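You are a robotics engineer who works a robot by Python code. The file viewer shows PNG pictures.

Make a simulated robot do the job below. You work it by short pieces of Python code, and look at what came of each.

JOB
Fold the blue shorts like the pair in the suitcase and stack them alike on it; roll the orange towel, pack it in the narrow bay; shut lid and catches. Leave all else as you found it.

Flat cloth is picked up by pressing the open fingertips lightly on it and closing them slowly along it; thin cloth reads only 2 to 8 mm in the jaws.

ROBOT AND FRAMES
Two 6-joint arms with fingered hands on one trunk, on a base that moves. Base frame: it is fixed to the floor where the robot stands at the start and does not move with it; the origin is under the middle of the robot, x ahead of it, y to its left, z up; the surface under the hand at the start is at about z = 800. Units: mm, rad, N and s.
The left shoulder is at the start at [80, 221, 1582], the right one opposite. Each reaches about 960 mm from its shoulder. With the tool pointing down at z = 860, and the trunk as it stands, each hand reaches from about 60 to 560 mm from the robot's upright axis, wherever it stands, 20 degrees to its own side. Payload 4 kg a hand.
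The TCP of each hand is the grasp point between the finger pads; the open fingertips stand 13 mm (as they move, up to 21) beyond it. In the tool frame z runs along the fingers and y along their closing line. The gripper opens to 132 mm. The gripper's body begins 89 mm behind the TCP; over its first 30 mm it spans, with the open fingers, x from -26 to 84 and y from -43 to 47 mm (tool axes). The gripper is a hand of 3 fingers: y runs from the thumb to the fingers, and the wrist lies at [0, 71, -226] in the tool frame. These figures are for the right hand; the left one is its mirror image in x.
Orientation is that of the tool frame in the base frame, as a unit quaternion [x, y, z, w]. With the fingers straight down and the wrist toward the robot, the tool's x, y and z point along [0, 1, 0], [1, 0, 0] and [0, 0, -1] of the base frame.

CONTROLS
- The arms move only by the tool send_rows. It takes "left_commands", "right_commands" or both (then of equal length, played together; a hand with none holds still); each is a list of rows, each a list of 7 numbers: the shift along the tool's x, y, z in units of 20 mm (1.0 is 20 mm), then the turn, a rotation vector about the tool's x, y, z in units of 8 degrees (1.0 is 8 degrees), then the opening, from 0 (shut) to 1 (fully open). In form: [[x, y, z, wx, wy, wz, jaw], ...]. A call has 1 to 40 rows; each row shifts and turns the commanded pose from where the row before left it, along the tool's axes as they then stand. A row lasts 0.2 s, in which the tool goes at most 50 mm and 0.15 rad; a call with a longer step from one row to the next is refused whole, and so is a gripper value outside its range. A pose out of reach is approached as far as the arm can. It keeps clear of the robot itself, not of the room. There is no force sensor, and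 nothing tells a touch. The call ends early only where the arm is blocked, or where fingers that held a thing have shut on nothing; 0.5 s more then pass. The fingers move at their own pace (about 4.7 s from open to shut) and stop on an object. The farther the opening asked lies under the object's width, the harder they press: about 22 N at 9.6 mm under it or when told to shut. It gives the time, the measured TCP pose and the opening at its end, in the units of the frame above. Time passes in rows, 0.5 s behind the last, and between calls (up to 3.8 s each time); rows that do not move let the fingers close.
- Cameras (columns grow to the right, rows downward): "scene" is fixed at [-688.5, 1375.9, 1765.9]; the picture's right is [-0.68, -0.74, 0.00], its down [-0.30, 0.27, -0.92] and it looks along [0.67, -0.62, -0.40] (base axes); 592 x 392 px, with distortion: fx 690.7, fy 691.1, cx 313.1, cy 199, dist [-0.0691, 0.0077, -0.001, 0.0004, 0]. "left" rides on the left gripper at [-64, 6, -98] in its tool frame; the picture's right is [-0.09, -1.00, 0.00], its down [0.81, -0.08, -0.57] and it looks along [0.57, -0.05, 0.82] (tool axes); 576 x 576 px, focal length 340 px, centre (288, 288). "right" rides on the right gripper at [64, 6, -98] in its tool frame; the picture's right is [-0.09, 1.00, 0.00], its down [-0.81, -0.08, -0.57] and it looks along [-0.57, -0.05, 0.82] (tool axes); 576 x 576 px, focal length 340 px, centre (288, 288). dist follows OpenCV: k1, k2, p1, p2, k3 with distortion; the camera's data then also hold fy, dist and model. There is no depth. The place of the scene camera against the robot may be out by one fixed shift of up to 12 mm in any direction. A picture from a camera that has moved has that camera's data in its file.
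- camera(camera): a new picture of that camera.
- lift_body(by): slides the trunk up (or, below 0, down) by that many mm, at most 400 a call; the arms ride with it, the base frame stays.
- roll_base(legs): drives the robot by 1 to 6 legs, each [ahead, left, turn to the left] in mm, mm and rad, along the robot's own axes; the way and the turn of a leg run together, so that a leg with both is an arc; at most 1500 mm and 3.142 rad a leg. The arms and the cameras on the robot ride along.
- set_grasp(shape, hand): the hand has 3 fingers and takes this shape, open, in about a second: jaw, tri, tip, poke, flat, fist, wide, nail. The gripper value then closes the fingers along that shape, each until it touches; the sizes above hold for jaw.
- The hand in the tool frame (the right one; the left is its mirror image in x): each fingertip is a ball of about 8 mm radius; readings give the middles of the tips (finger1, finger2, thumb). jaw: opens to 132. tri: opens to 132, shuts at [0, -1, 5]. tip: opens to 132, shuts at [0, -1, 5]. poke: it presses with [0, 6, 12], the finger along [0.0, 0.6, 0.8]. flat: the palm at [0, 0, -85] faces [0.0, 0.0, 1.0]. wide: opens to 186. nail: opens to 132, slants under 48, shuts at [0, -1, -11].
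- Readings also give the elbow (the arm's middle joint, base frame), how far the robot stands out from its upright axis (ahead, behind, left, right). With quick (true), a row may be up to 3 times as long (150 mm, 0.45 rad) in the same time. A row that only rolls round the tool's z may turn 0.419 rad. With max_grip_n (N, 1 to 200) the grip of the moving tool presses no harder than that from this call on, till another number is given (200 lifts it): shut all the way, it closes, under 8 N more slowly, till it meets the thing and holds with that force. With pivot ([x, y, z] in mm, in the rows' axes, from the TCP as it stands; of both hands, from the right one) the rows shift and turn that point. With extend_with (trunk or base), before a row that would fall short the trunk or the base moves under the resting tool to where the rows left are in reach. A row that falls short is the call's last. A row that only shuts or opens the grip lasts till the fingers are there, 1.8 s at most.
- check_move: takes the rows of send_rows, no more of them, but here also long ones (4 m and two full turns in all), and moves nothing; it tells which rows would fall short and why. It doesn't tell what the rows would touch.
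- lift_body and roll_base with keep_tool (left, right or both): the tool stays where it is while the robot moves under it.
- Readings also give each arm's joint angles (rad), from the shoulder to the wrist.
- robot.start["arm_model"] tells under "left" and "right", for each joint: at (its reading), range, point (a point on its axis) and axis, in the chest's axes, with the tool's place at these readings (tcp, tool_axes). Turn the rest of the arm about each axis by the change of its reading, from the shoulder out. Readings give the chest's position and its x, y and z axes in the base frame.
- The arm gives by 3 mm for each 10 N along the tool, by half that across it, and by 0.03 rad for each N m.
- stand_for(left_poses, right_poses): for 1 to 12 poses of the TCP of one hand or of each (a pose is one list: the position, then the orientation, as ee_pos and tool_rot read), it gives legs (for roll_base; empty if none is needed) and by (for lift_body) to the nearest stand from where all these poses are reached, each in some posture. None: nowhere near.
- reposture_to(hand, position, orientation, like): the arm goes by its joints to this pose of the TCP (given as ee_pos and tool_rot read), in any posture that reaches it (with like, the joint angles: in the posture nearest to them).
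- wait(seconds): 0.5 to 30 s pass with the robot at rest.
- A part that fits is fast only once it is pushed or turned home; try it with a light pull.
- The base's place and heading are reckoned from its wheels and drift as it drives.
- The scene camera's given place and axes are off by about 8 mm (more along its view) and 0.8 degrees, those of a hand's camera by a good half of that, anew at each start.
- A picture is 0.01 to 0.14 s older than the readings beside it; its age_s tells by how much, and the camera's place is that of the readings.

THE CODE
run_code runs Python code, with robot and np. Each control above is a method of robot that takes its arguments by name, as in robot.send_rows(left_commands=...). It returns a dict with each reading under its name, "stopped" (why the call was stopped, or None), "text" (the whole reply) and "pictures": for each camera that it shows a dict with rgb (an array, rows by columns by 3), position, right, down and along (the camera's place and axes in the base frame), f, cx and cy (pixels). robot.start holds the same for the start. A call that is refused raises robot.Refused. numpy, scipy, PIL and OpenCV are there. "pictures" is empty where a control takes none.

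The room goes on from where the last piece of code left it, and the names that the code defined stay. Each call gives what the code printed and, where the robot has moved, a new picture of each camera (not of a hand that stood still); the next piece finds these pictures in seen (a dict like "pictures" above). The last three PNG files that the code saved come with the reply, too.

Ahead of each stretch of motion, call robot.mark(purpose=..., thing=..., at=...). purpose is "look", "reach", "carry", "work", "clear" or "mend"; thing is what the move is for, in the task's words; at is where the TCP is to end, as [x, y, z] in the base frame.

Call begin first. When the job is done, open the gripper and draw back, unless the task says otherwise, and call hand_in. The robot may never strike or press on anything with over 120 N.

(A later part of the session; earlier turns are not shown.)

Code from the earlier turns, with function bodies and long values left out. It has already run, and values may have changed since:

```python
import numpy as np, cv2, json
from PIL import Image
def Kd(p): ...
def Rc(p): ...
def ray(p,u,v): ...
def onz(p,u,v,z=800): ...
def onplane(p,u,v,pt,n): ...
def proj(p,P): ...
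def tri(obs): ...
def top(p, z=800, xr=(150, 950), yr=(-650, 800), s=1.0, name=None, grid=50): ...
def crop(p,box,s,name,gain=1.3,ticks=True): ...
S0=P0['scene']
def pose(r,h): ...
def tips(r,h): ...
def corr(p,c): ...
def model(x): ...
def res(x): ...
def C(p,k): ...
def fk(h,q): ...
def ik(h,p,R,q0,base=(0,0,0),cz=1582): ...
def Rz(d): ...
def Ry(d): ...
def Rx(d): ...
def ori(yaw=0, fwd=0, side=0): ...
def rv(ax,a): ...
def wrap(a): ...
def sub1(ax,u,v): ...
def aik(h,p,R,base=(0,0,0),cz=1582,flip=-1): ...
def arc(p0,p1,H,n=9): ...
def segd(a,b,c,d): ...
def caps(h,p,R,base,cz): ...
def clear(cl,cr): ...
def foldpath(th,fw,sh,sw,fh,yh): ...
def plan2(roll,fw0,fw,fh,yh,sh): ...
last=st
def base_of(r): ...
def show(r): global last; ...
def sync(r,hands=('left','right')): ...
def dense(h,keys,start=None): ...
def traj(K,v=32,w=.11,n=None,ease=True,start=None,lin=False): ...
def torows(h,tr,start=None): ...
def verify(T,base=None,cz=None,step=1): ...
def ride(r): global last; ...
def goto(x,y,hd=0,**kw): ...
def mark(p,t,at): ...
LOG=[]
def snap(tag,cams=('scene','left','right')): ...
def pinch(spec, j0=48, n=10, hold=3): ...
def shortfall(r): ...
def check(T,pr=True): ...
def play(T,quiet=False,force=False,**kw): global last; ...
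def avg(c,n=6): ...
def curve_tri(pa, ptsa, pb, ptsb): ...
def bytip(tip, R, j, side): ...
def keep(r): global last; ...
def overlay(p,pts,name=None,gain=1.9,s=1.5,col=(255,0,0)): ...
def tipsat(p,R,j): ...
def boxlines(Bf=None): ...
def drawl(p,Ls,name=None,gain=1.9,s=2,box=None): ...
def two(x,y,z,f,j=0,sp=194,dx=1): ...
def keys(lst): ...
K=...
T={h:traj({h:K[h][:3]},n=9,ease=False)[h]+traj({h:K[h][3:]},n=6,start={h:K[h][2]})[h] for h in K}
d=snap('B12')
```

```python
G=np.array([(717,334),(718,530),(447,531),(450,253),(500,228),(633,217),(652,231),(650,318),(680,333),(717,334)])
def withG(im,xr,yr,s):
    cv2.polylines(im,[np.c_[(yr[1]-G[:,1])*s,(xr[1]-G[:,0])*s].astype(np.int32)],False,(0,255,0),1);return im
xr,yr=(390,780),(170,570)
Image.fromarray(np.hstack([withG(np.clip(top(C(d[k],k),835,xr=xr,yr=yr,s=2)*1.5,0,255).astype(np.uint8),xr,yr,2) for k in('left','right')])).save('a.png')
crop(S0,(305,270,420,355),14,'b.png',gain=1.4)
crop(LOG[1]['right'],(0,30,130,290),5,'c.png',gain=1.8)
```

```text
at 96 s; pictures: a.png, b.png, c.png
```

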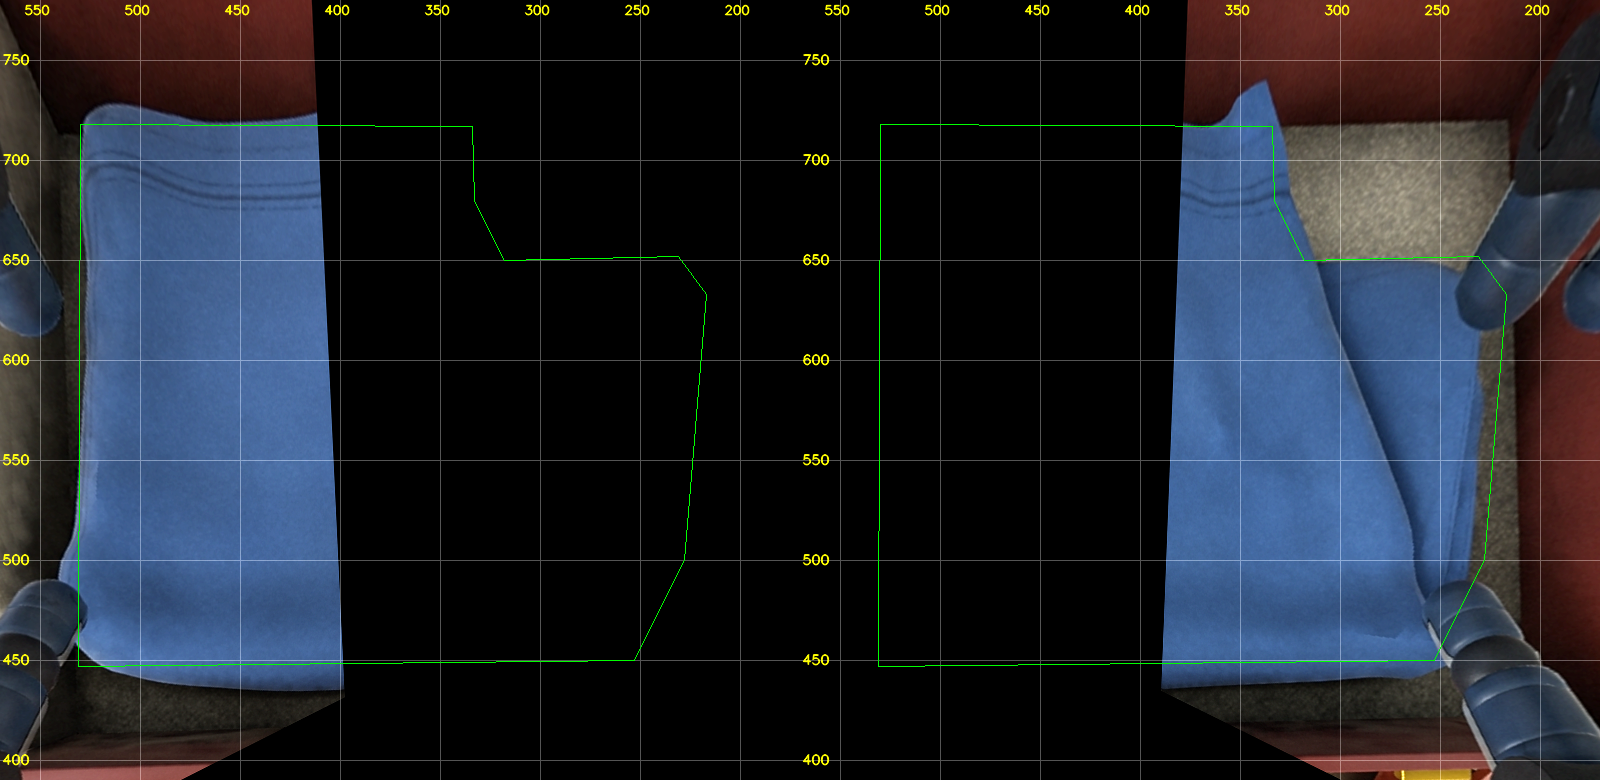

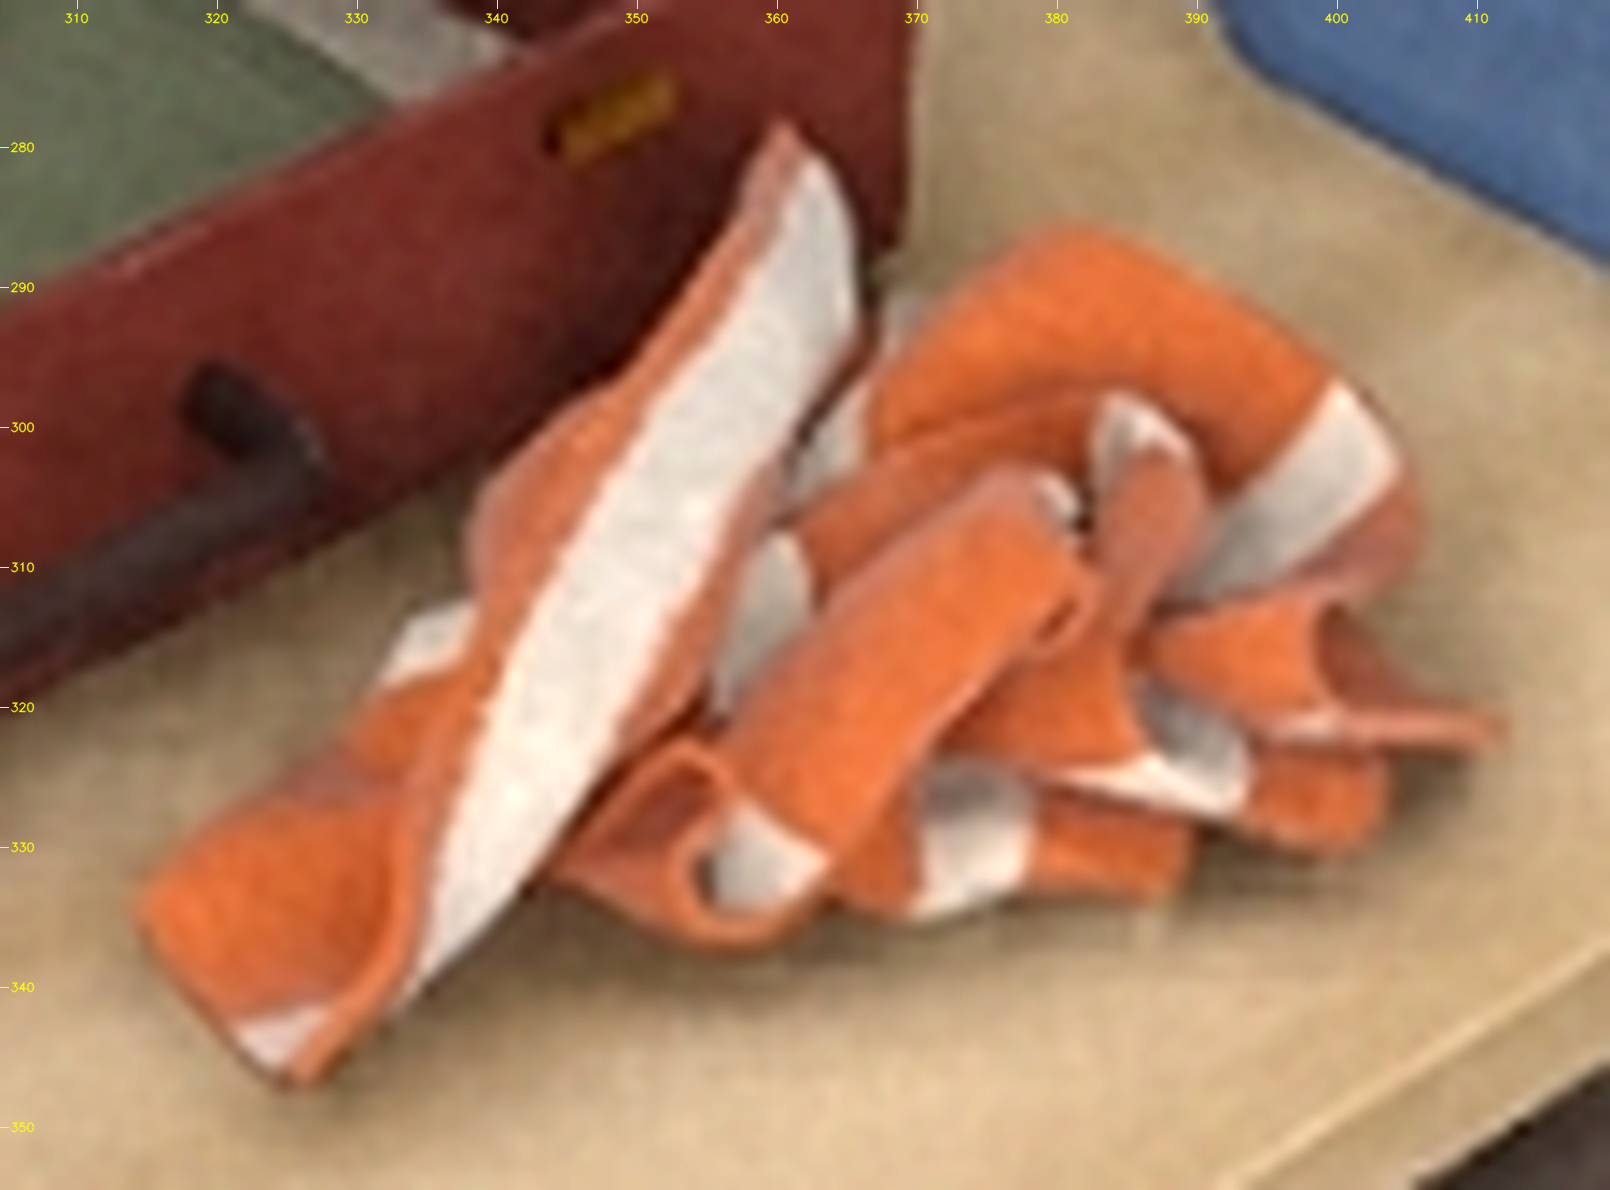

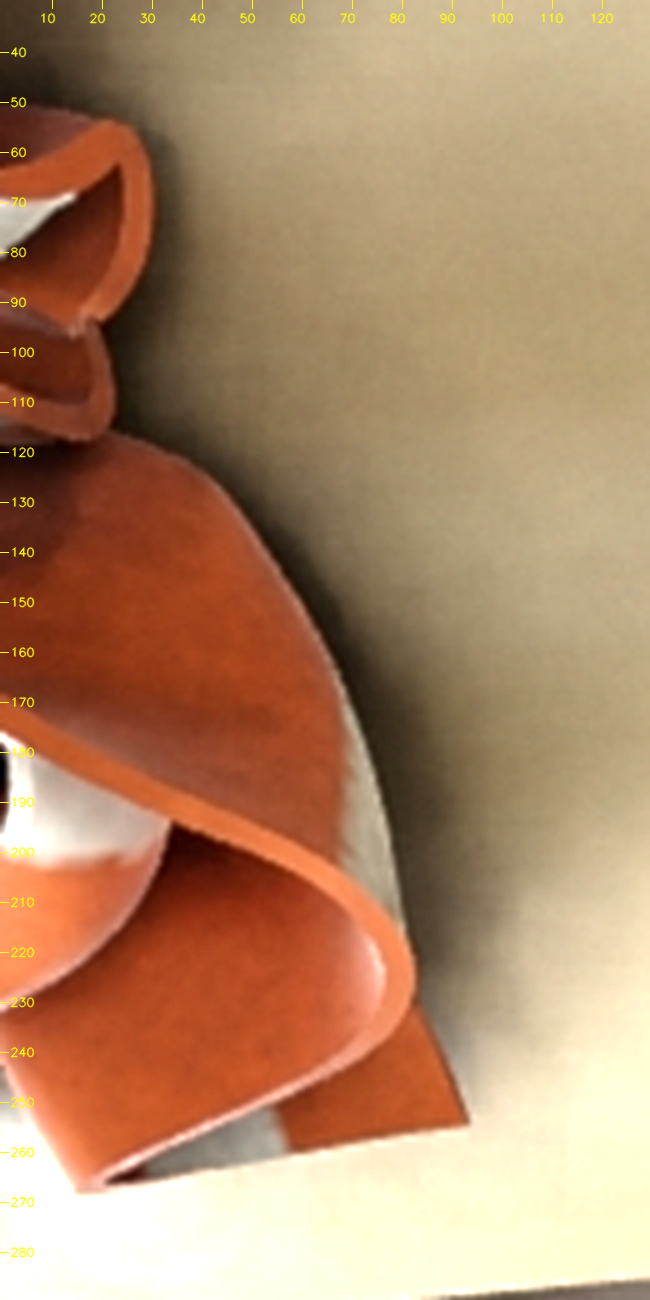

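```python
K={'left':[((420,465,985),ori(45,22),54),((335,420,1000),ori(90,0),54)],
   'right':[((420,275,985),ori(-45,22),54),((335,245,1000),ori(-90,0),54)]}
T=traj(K,v=26,w=.12);ms,_=verify(T);print(ms.T)
mark('reach','orange towel',(335,330,1000))
r=play(T);d=snap('C0')
```

```text
rows 16 margin [0.1 0.1] [1 1] clear 22 0 dq 0.13
[[0.11 0.1  0.11 0.12 0.15 0.18 0.23 0.27 0.29 0.32 0.35 0.39 0.43 0.47 0.47 0.46]
 [0.11 0.1  0.1  0.11 0.13 0.16 0.19 0.22 0.22 0.23 0.24 0.25 0.26 0.28 0.29 0.3 ]]
t 100.1 stop None base [19.0, 386.0, 0.009] cz 1555.4
  left [335.  421.1 998.8] err [ 0.   1.1 -1.2] rot [-0.2  0.1  0. ] open 53.4 q [-0.449, -0.309, 0.0, 2.1, 0.627, -1.471, 2.051]
  right [ 334.5  246.5 1000.4] err [-0.5  1.5  0.4] rot [-0.1  0.1  0. ] open 53.4 q [-0.045, -0.391, 0.0, 2.166, 0.702, -1.693, 1.745]
at 100 s; pictures: scene, right, left
```

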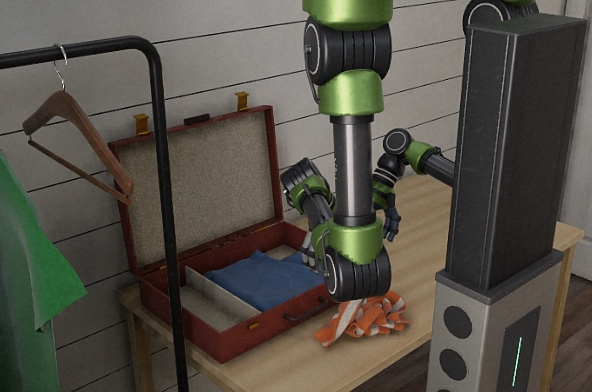

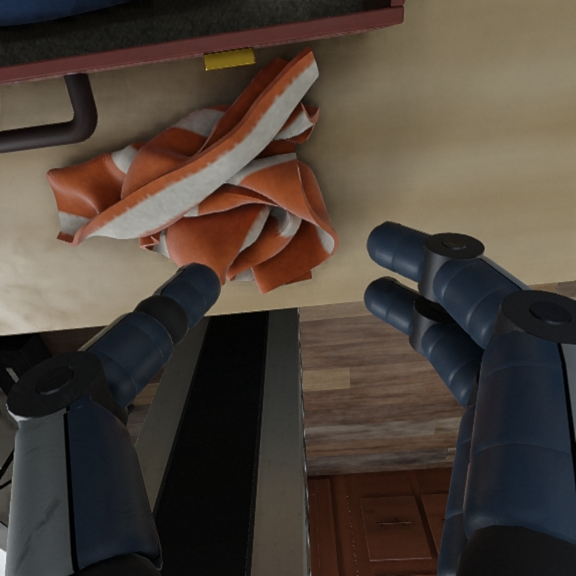

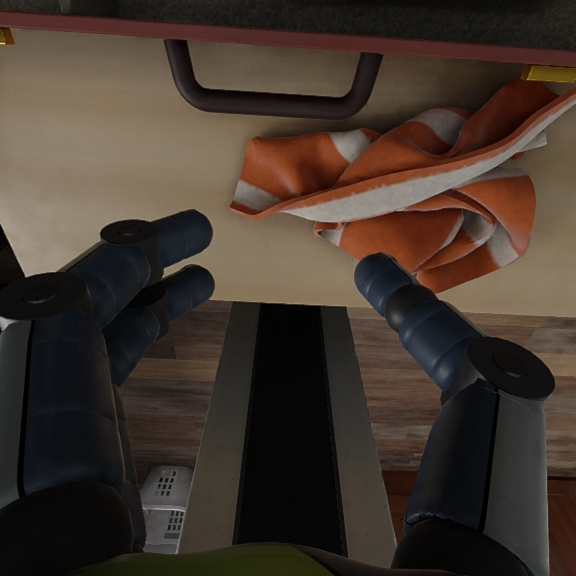

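```python
crop(avg('right'),(35,35,355,305),5,'a.png',gain=1.6)
crop(avg('left'),(220,60,576,305),5,'b.png',gain=1.9)
```

```text
at 100 s; pictures: a.png, b.png
```

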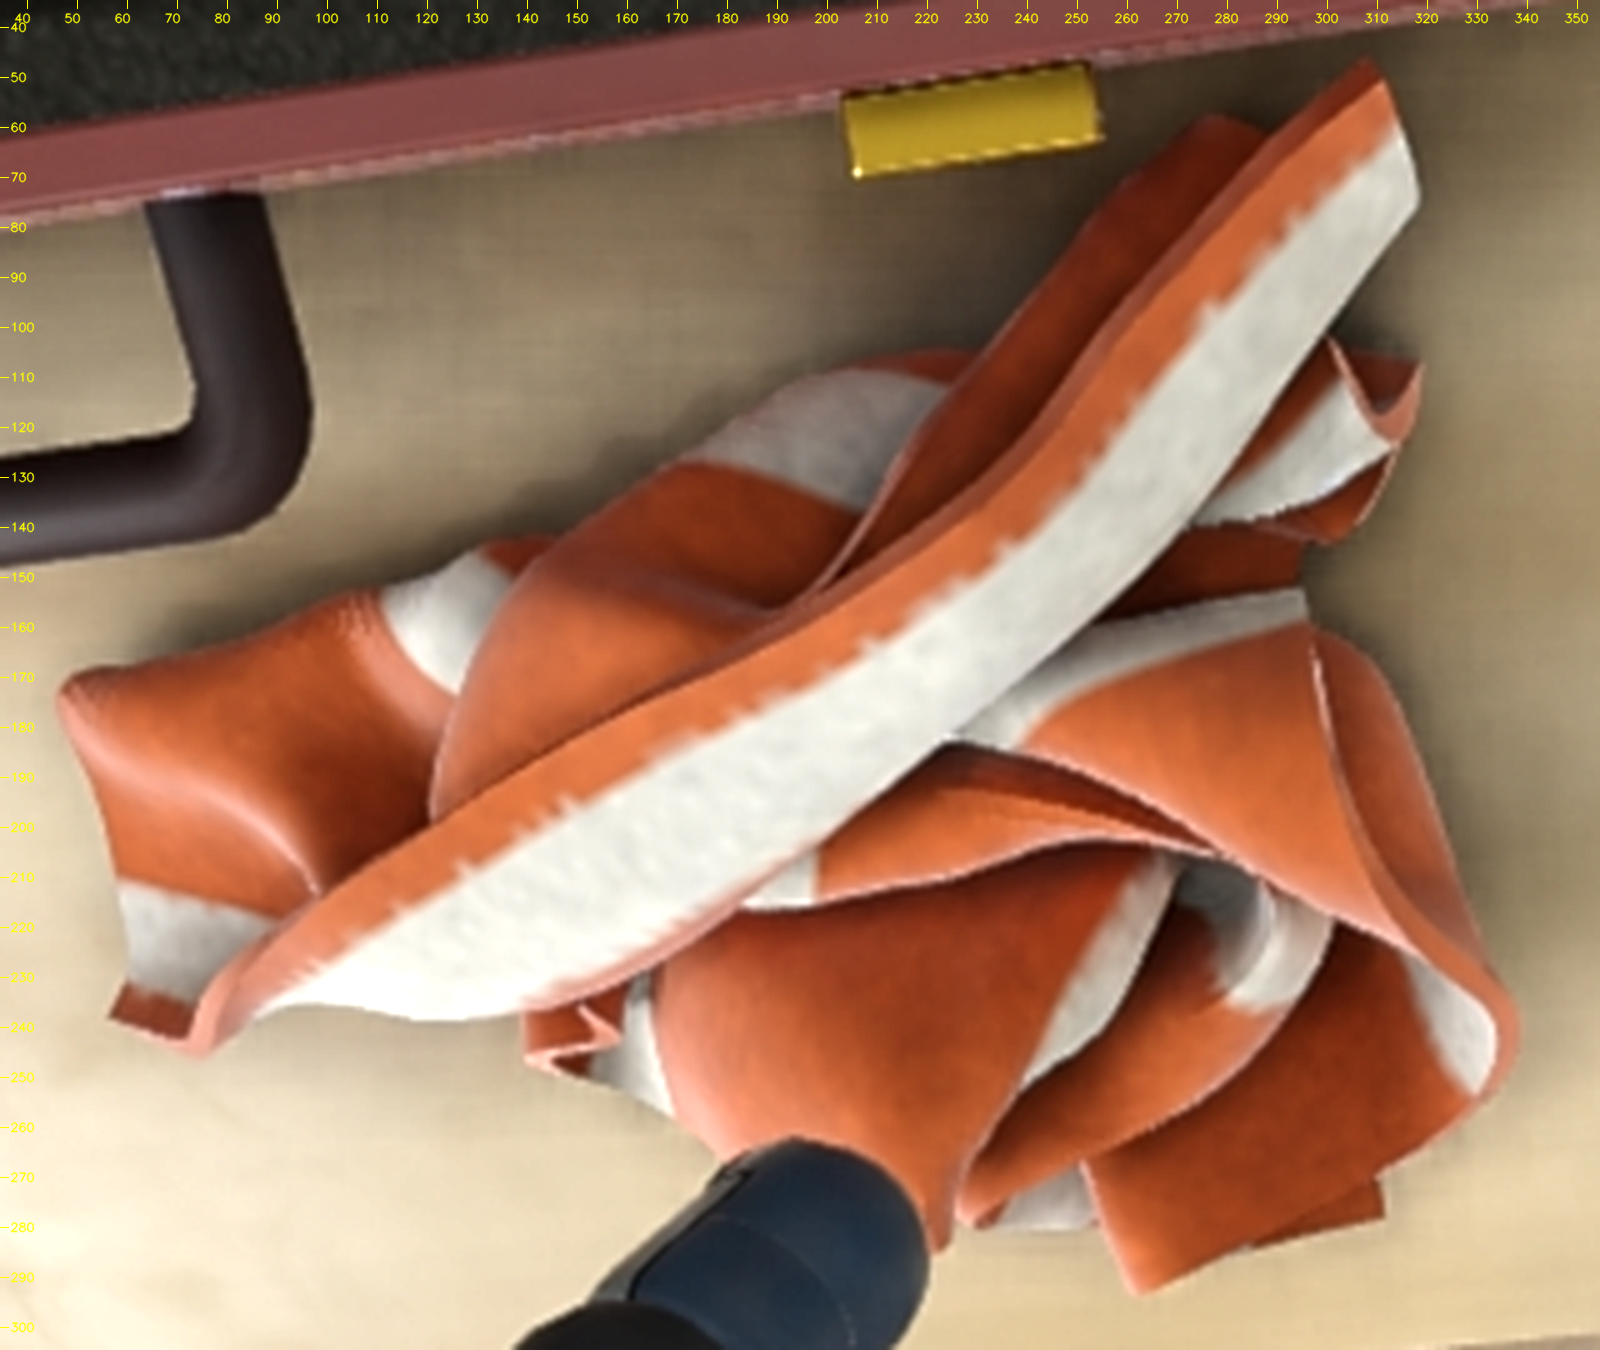

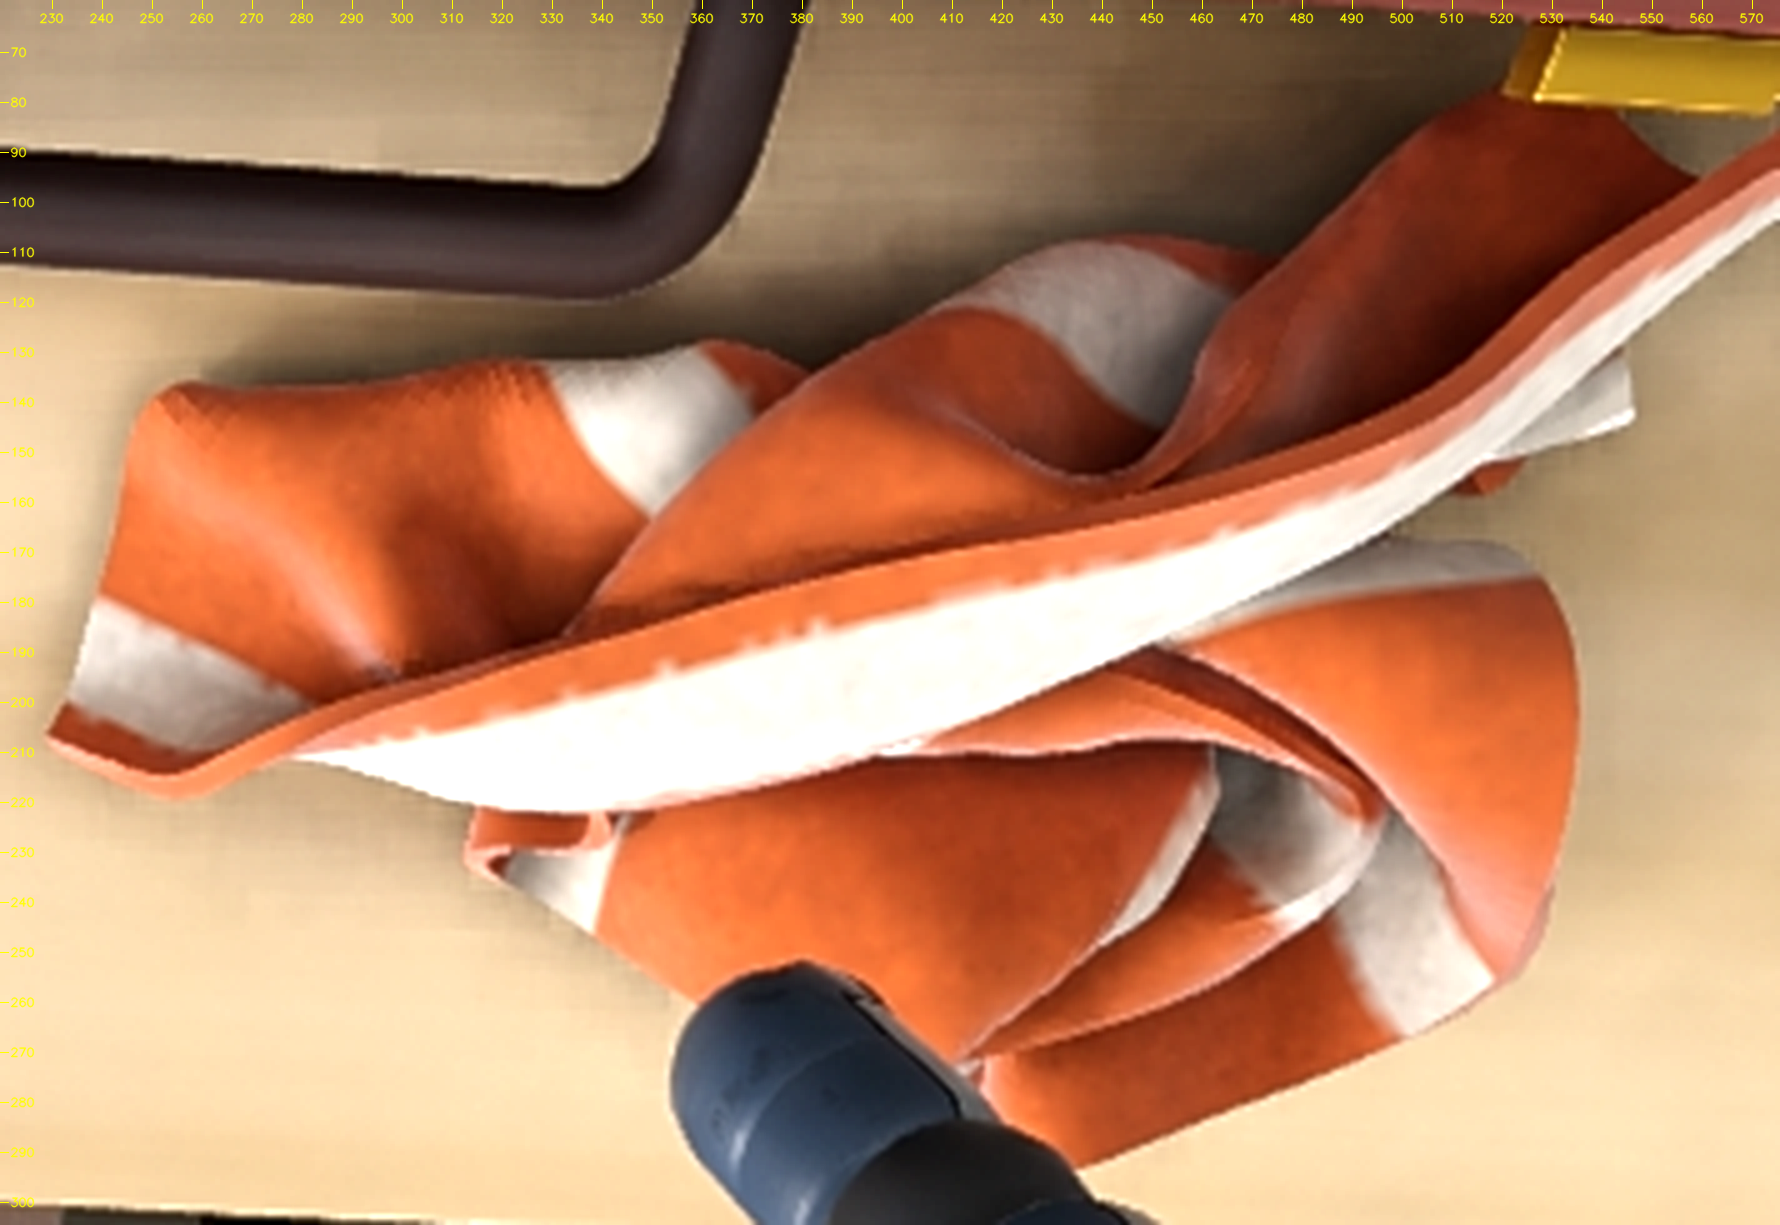

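```python
S,Lc,Rr=[C(d[k],k) for k in('scene','left','right')];SS=C(S0,'scene')
print('P',tri([(Rr,57,238),(Lc,229,207)]),tri([(Rr,57,238),(Lc,229,207),(SS,326,347)]))
print('Q',tri([(Rr,309,49),(SS,360.5,278.5)]),tri([(Rr,318.5,74),(SS,365.5,287)]))
print('far-left',tri([(Rr,47,172),(Lc,250,139)]),'keeper',tri([(Rr,206,69),(Lc,527,79)]))
print('stripe end',tri([(Rr,58.5,210.5),(Lc,239,179)]),tri([(Rr,60.5,231),(Lc,233.5,199.5)]))
edgeL=[(229,207),(243,213),(256,216),(275,207),(297,196),(330,187),(380,174),(440,161),(485,148),(512,133),(540,111),(575,87)]
edgeR=[(57,238),(74,243),(80,229),(97,214),(121,199),(160,177),(195,157),(230,131),(252,104),(280,72),(307,48)]
curve_tri(Rr,edgeR,Lc,edgeL)
lowL=[(280,211),(315,220),(345,222),(395,211),(450,189),(495,167),(540,132),(575,106)]
lowR=[(90,236),(125,238),(160,230),(200,201),(225,181),(262,150),(300,100)]
curve_tri(Rr,lowR,Lc,lowL)
top(Rr,830,xr=(160,440),yr=(170,490),s=4,name='a.png',grid=20)
```

```text
P (array([276.35, 472.19, 804.87]), [1.4, 1.4]) (array([278.95, 468.38, 812.17]), [1.7, 3.3, 1.9])
Q (array([400.11, 228.07, 853.45]), [0.3, 0.3]) (array([386.15, 221.68, 831.23]), [0.7, 0.7])
far-left (array([335.49, 455.07, 799.3 ]), [1.6, 1.6]) keeper (array([398.48, 287.52, 868.09]), [2.4, 2.4])
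stripe end (array([299.88, 464.28, 795.93]), [1.6, 1.6]) (array([281.77, 468.62, 800.6 ]), [1.8, 1.8])
(57, 238) [292.53 440.1  846.  ] 0.1
(74, 243) [275.97 446.19 822.  ] 3.1
(80, 229) [291.59 429.79 829.  ] 0.2
(97, 214) [302.68 410.89 827.  ] 0.1
(121, 199) [314.73 383.79 831.  ] 0.1
(160, 177) [329.58 346.19 833.  ] 0.2
(195, 157) [343.89 312.74 843.  ] 0.2
(230, 131) [359.75 283.18 850.  ] 0.2
(252, 104) [374.19 266.1  849.  ] 0.2
(280, 72) [389.56 246.36 840.5 ] 0.2
(307, 48) [400.48 227.77 827.5 ] 2.8
(90, 236) [297.15 403.99 858.5 ] 0.1
(125, 238) [279.66 394.49 829.  ] 3.8
(160, 230) [280.76 365.31 821.  ] 0.2
(200, 201) [310.27 317.94 840.  ] 0.2
(225, 181) [324.52 294.88 842.  ] 0.1
(262, 150) [342.92 264.55 837.5 ] 0.2
(300, 100) [371.28 234.46 828.  ] 0.1
at 100 s; pictures: a.png
```

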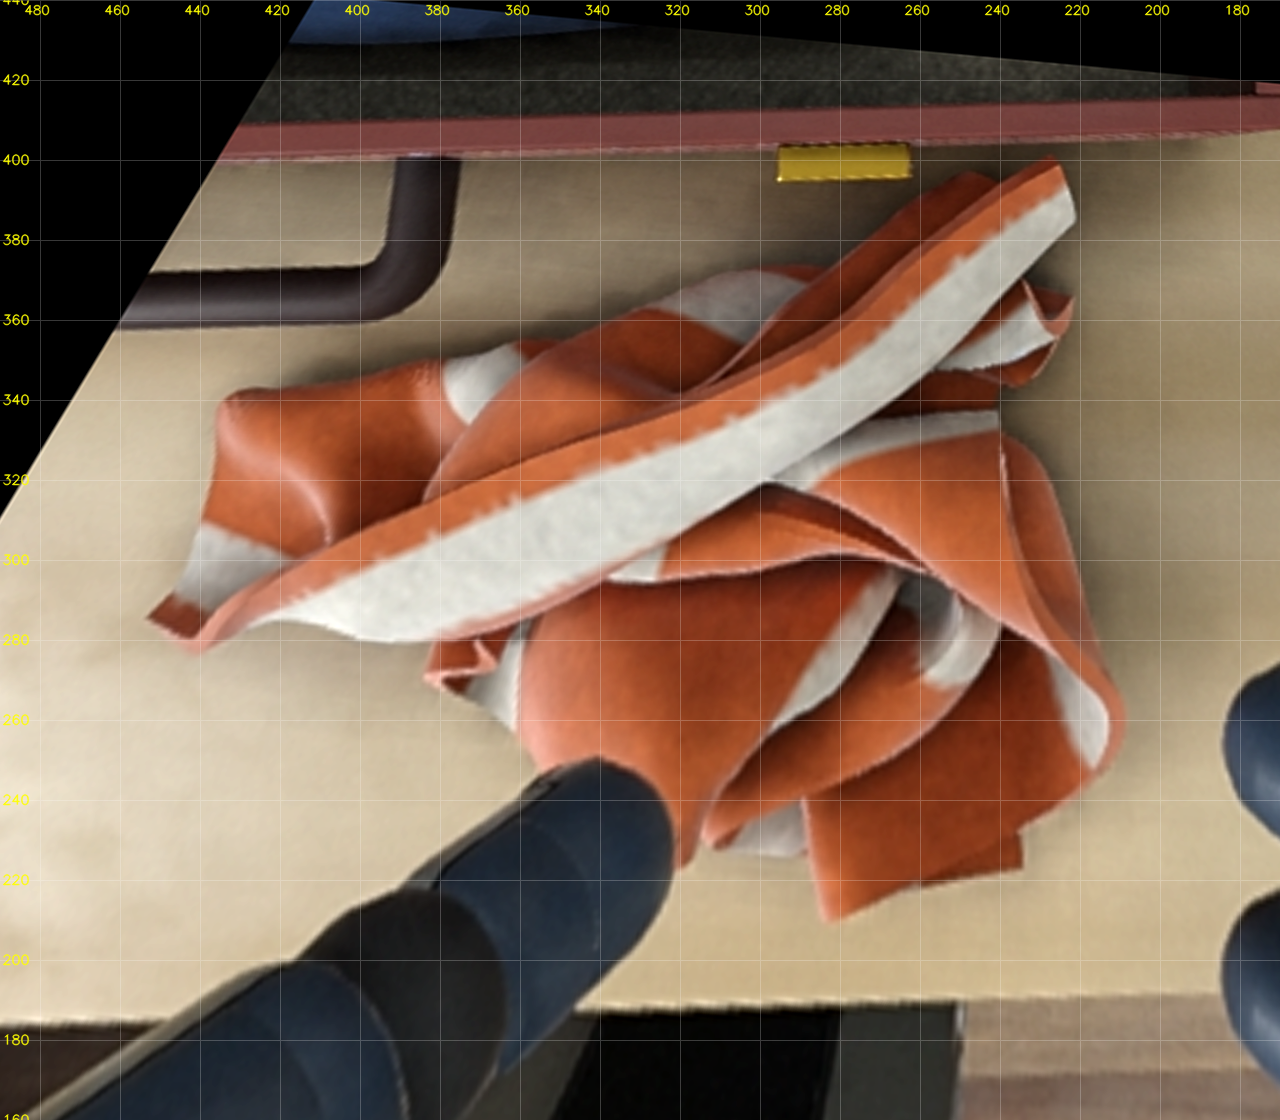

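```python
edgeS=[(326,347),(329,343),(332.5,337),(333.5,330),(335,323),(338,316),(341,310),(346,303),(350,297),(355,288),(360,279)]
curve_tri(Rr,edgeR,SS,edgeS)
print()
curve_tri(Lc,edgeL,SS,edgeS)
print('hump',tri([(Rr,97,212),(Lc,297,194)]),tri([(Rr,108,153),(Lc,328,133)]),tri([(Rr,47,172),(Lc,250,139),(SS,314.5,334)]))
print('table edge',onz(Rr,20,333,800),onz(Lc,240,302,800),onz(Rr,340,304,800))
```

```text
(57, 238) [278.57 465.78 813.5 ] 0.1
(74, 243) [295.42 414.21 865.  ] 0.0
(80, 229) [300.93 413.64 852.  ] 0.0
(97, 214) [312.46 393.96 854.  ] 0.0
(121, 199) [323.76 368.81 859.  ] 0.1
(160, 177) [337.78 334.08 863.5 ] 0.1
(195, 157) [350.14 304.86 871.  ] 0.1
(230, 131) [363.48 279.35 872.5 ] 0.0
(252, 104) [375.74 264.64 863.5 ] 0.1
(280, 72) [390.22 246.04 855.5 ] 0.1
(307, 48) [400.51 228.96 852.  ] 0.2

(229, 207) [281.08 471.04 812.5 ] 2.2
(243, 213) [278.94 457.89 818.  ] 0.1
(256, 216) [280.96 445.76 826.5 ] 0.1
(275, 207) [292.75 429.92 831.5 ] 0.1
(297, 196) [305.96 412.94 837.  ] 0.0
(330, 187) [318.89 389.18 846.5 ] 0.1
(380, 174) [333.83 355.35 852.5 ] 0.0
(440, 161) [348.38 317.94 859.  ] 0.1
(485, 148) [360.34 292.71 863.  ] 0.1
(512, 133) [370.57 277.24 860.  ] 0.1
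(540, 111) [384.11 259.87 851.5 ] 0.1
(575, 87) [399.19 239.28 844.  ] 0.1
hump (array([302.99, 412.29, 823.65]), [0.2, 0.2]) (array([347.64, 391.97, 808.17]), [1.9, 1.9]) (array([337.6 , 450.68, 809.78]), [2.9, 4.0, 1.9])
table edge [158.26 578.95 800.  ] [163.69 461.21 800.  ] [165.82 204.05 800.  ]
at 100 s; pictures: none, as the robot has not moved
```

```python
K={'left':[((312,421,930),ori(58,6),46),((293,417,880),ori(33,0),44)]}
T=traj(K,v=22,w=.12);ms,_=verify(T)
mark('reach','orange towel',(295,419,826))
r=play(T);d=snap('C1')
crop(d['left'],(100,60,500,460),3,'a.png',gain=1.9)
```

```text
rows 10 margin [0.23 0.3 ] [9 0] clear 71 9 dq 0.12
t 102.8 stop None base [19.0, 386.0, 0.009] cz 1555.4
  left [293.3 418.1 879. ] err [ 0.3  1.1 -1. ] rot [-0.3  0.  -0.1] open 43.8 q [-0.531, -0.206, 0.0, 1.665, 0.628, -1.778, 1.126]
  right [334.5 247.2 999.8] err [-0.5  2.2 -0.2] rot [-0.1  0.1  0. ] open 53.4 q [-0.049, -0.391, 0.0, 2.164, 0.7, -1.689, 1.747]
at 103 s; pictures: scene, left, a.png
```

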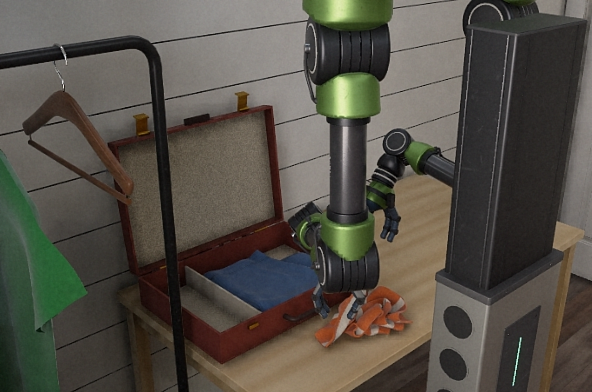

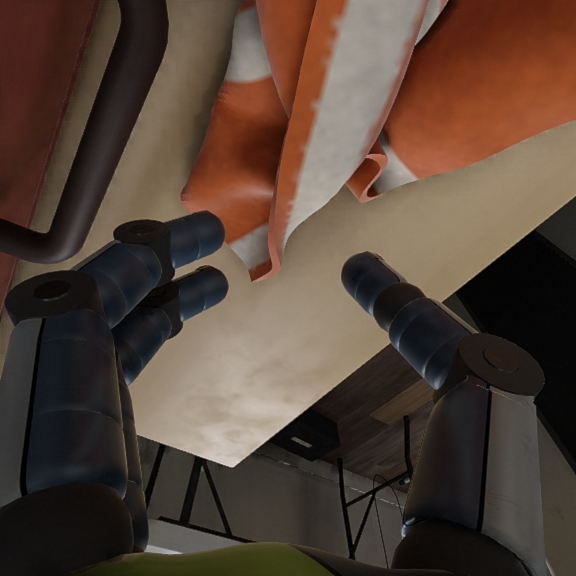

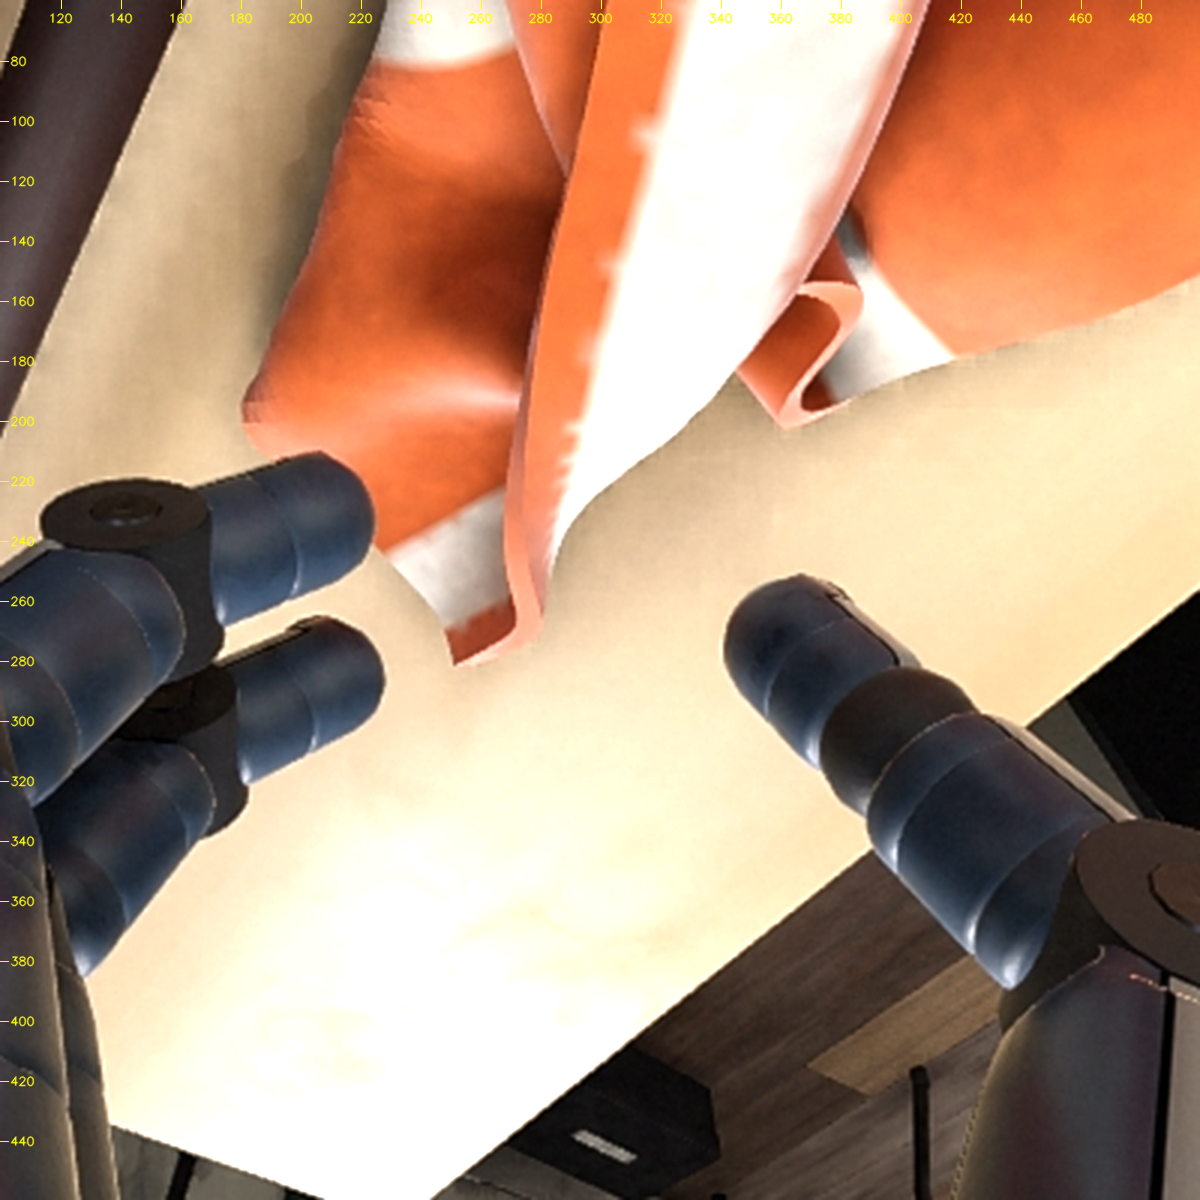

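```python
L1=C(d['left'],'left');c0=LOG[-2];Lc,Rr=C(c0['left'],'left'),C(c0['right'],'right')
print('P',tri([(L1,251,281),(Lc,229,207),(Rr,57,238)]),tri([(L1,251,281),(Lc,229,207)]))
print('farleft',tri([(L1,181,198),(Lc,250,139)]),'stripe',tri([(L1,227,245),(Lc,239,179)]))
print('S corner',tri([(L1,361,202),(Lc,313,231)]),tri([(L1,361,202),(Rr,140,246)]))
print('notch',tri([(L1,314,105),(Lc,353,192)]),tri([(L1,314,105),(Rr,148,194)]),tri([(L1,302,148),(Lc,334,198)]))
e1=[(251,281),(265,275),(275,268),(272,240),(274,200),(280,160),(288,115),(300,60),(315,0)]
curve_tri(L1,e1[2:],Lc,edgeL)
print();curve_tri(L1,e1[2:],Rr,edgeR)
print('crease',tri([(L1,272,192),(Lc,297,194)]))
```

```text
P (array([279.12, 471.6 , 808.14]), [3.1, 0.1, 3.3]) (array([282.32, 470.72, 812.86]), [1.0, 1.0])
farleft (array([340.24, 453.61, 807.22]), [1.5, 1.5]) stripe (array([305.83, 462.78, 805.72]), [1.0, 1.0])
S corner (array([267.74, 393.28, 817.33]), [0.7, 0.7]) (array([263.67, 394.04, 810.31]), [1.8, 1.8])
notch (array([320.53, 372.94, 856.67]), [0.5, 0.5]) (array([311.11, 374.13, 803.78]), [3.2, 3.2]) (array([314.69, 385.99, 856.02]), [0.7, 0.7])
(275, 268) [284.05 444.28 831.5 ] 0.1
(272, 240) [297.59 428.2  840.5 ] 0.1
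(274, 200) [308.99 411.31 843.  ] 0.1
(280, 160) [318.06 395.06 850.  ] 0.3
(288, 115) [325.66 380.52 855.  ] 0.4
(300, 60) [332.51 365.97 859.5 ] 0.2
(315, 0) [338.05 352.82 861.5 ] 0.2

(275, 268) [286.16 441.2  837.5 ] 0.1
(272, 240) [310.39 408.2  886.5 ] 0.8
(274, 200) [322.54 389.71 910.  ] 4.3
(280, 160) [328.78 378.96 924.  ] 5.4
(288, 115) [332.47 372.1  929.5 ] 7.1
(300, 60) [334.13 365.98 900.5 ] 9.0
(315, 0) [337.78 358.33 912.5 ] 8.2
crease (array([308.72, 412.29, 835.33]), [1.8, 1.8])
at 103 s; pictures: none, as the robot has not moved
```

```python
K={'left':[((287,421,850),ori(33,0),44),((287,421,829),ori(33,0),44)]}
T=traj(K,v=12);r=play(T,quiet=True);d=snap('C2',('left',))
T=pinch({'left':(7,4.6,0)},j0=44,n=9,hold=2);r=play(T);d=snap('C3')
Image.fromarray(np.hstack([crop(x['left'],(130,120,430,420),3,None,gain=1.7) for x in LOG[-2:]])).save('a.png')
```

```text
t 107.8 stop None base [19.0, 386.0, 0.009] cz 1555.4
  left [293.8 426.3 827.4] err [-0.2  0.7 -1.6] rot [-0.2  0.1 -0.1] open 8.4 q [-0.504, -0.173, 0.0, 1.478, 0.606, -1.667, 1.016]
  right [334.6 247.1 999.8] err [-0.4  2.1 -0.2] rot [-0.1  0.1  0. ] open 53.4 q [-0.049, -0.391, 0.0, 2.164, 0.7, -1.689, 1.747]
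at 108 s; pictures: scene, left, a.png
```

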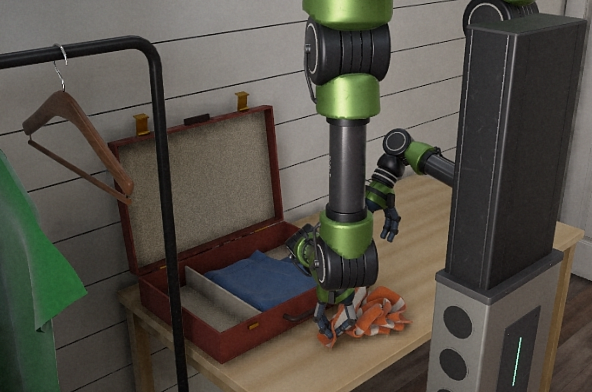

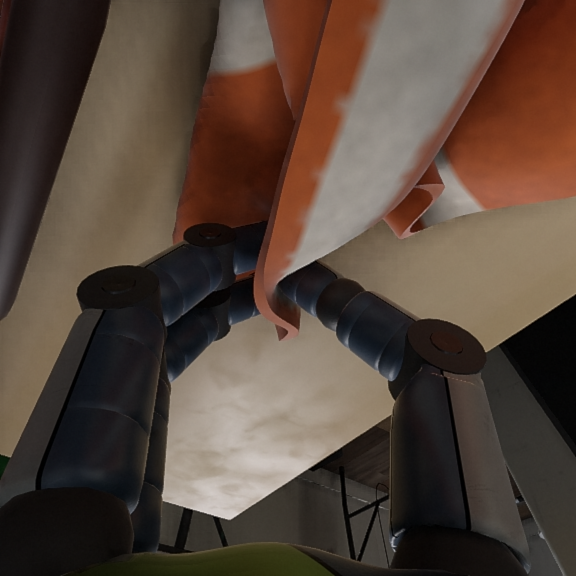

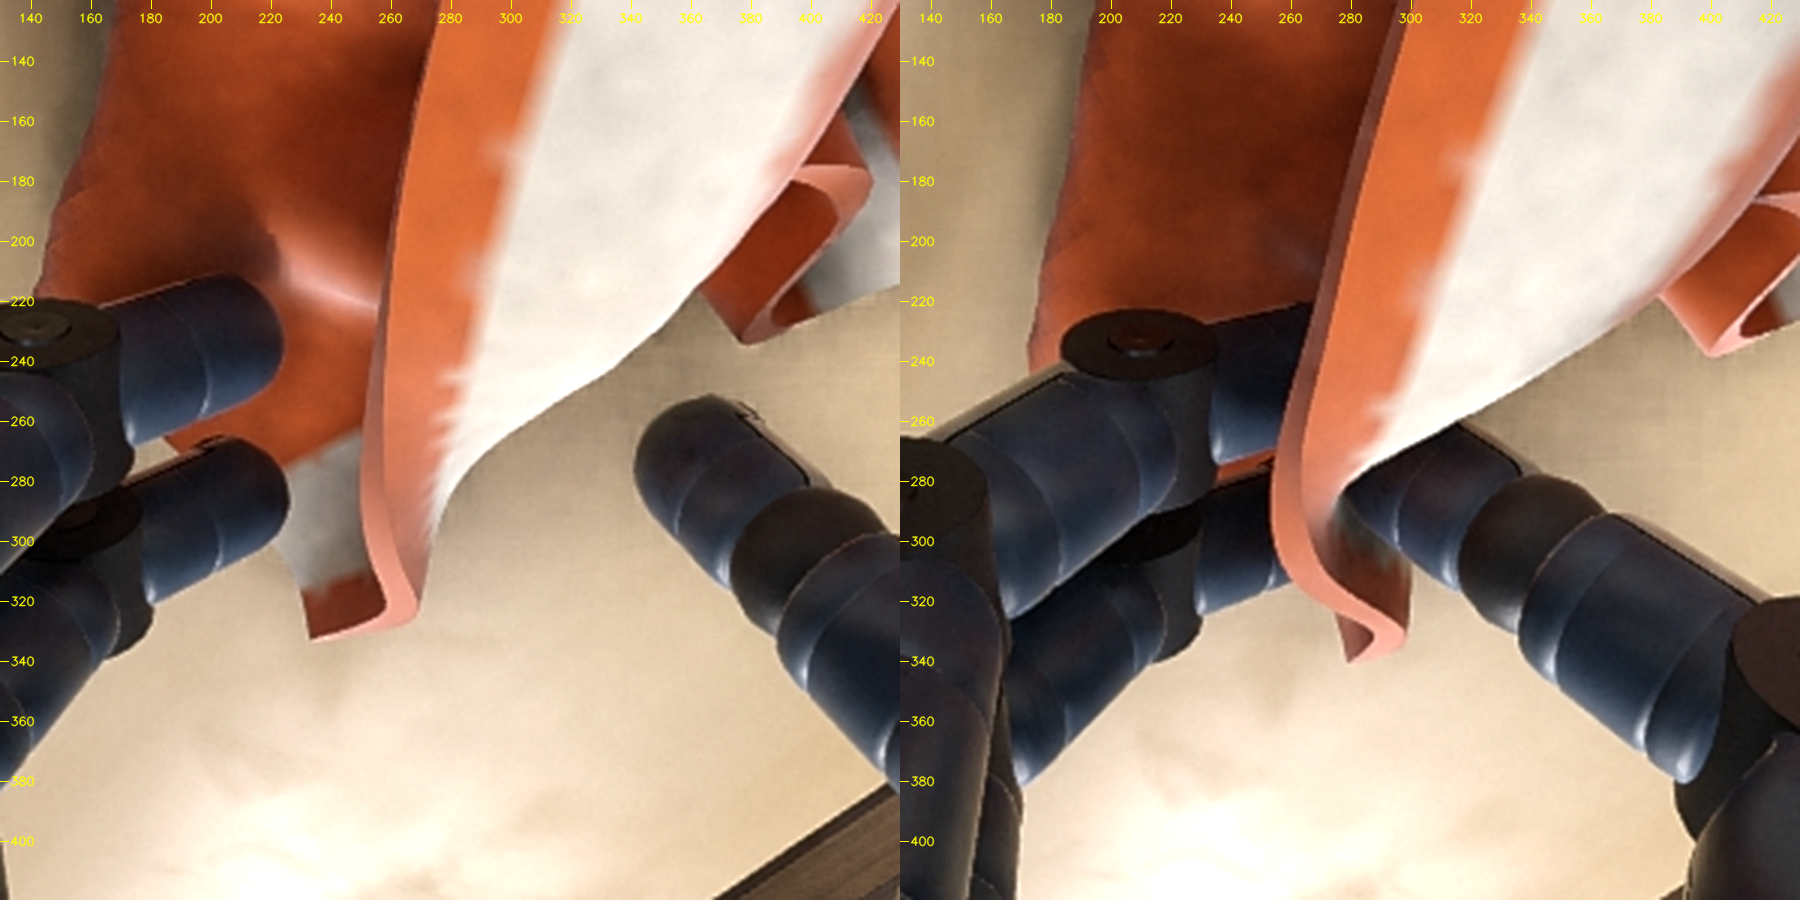

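```python
K={'left':[((275,442,842),ori(32,0),0),((240,472,855),ori(28,0),0)],
   'right':[((338,262,975),ori(-35,14),50),((335,292,925),ori(24,12),46)]}
T=traj(K,v=22,w=.13);ms,_=verify(T);print(ms.T)
mark('reach','orange towel',(335,305,850))
r=play(T);d=snap('C4')
```

```text
rows 18 margin [ 0.23 -0.13] [17 16] clear 49 17 dq 0.1
[[ 0.34  0.33  0.33  0.32  0.32  0.31  0.31  0.3   0.3   0.29  0.28  0.27  0.26  0.26  0.25  0.24  0.23  0.23]
 [ 0.28  0.24  0.21  0.17  0.14  0.11  0.09  0.07  0.05  0.   -0.04 -0.07 -0.09 -0.11 -0.12 -0.13 -0.13 -0.13]]
CHECK: right hand would fall short: row 12, 13, 14, 15, 16, 18 (row 12: joint 5 at its end (1 is at the shoulder); short by 1.0 mm and 0.07 rad; no clear posture reaches the last pose from here; it does with the base 200.0 mm ahead and 0.0 to the left; it does with the tool turned by [0.244, -0.087, 0.052] rad about the base axes; with extend_with the robot looks for a place from which the rows are in reach)
Traceback (most recent call last):
  File "code70", line 6, in <module>
    r=play(T);d=snap('C4')
  File "code26", line 14, in play
    if not force and not check(Ti): raise RuntimeError('not played')
                                    ^^^^^^^^^^^^^^^^^^^^^^^^^^^^^^^^
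RuntimeError: not played
at 108 s; pictures: scene
```

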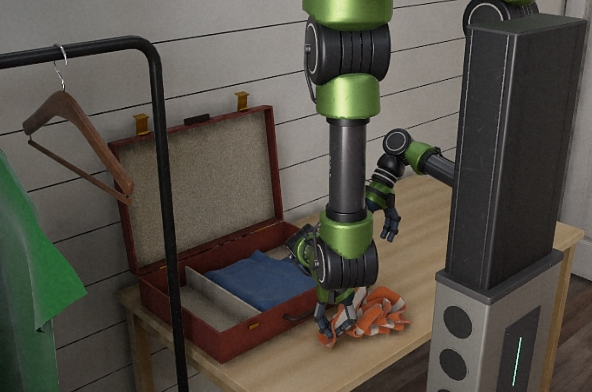

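```python
K={'left':[((275,442,842),ori(32,0),0),((240,472,855),ori(28,0),0)],
   'right':[((340,262,965),ori(-35,20),50),((338,292,915),ori(22,22,6),46)]}
T=traj(K,v=22,w=.13);ms,_=verify(T);print(ms[:,1],[aik('right',(335,305,z),ori(22,0),*base_of(last))[1] for z in(830,850,870)])
r=play(T);d=snap('C4')
```

```text
rows 17 margin [0.23 0.12] [16 13] clear 47 16 dq 0.11
[0.29 0.26 0.24 0.22 0.21 0.2  0.2  0.2  0.19 0.16 0.14 0.13 0.12 0.12 0.12 0.13 0.13] [np.float64(-0.005193684355105255), np.float64(-0.06743873544040424), np.float64(-0.12800997639063771)]
t 112.0 stop None base [19.0, 386.0, 0.009] cz 1555.4
  left [239.8 473.  853.6] err [-0.2  1.  -1.4] rot [-0.1  0.1  0.2] open 8.4 q [-0.454, -0.361, 0.0, 1.712, 0.559, -1.777, 0.93]
  right [337.6 293.6 915. ] err [-0.4  1.6 -0. ] rot [-0.3  0.1  0.1] open 45.9 q [-0.548, -0.342, 0.0, 1.909, 0.017, -1.874, 0.209]
at 112 s; pictures: scene, right, left
```

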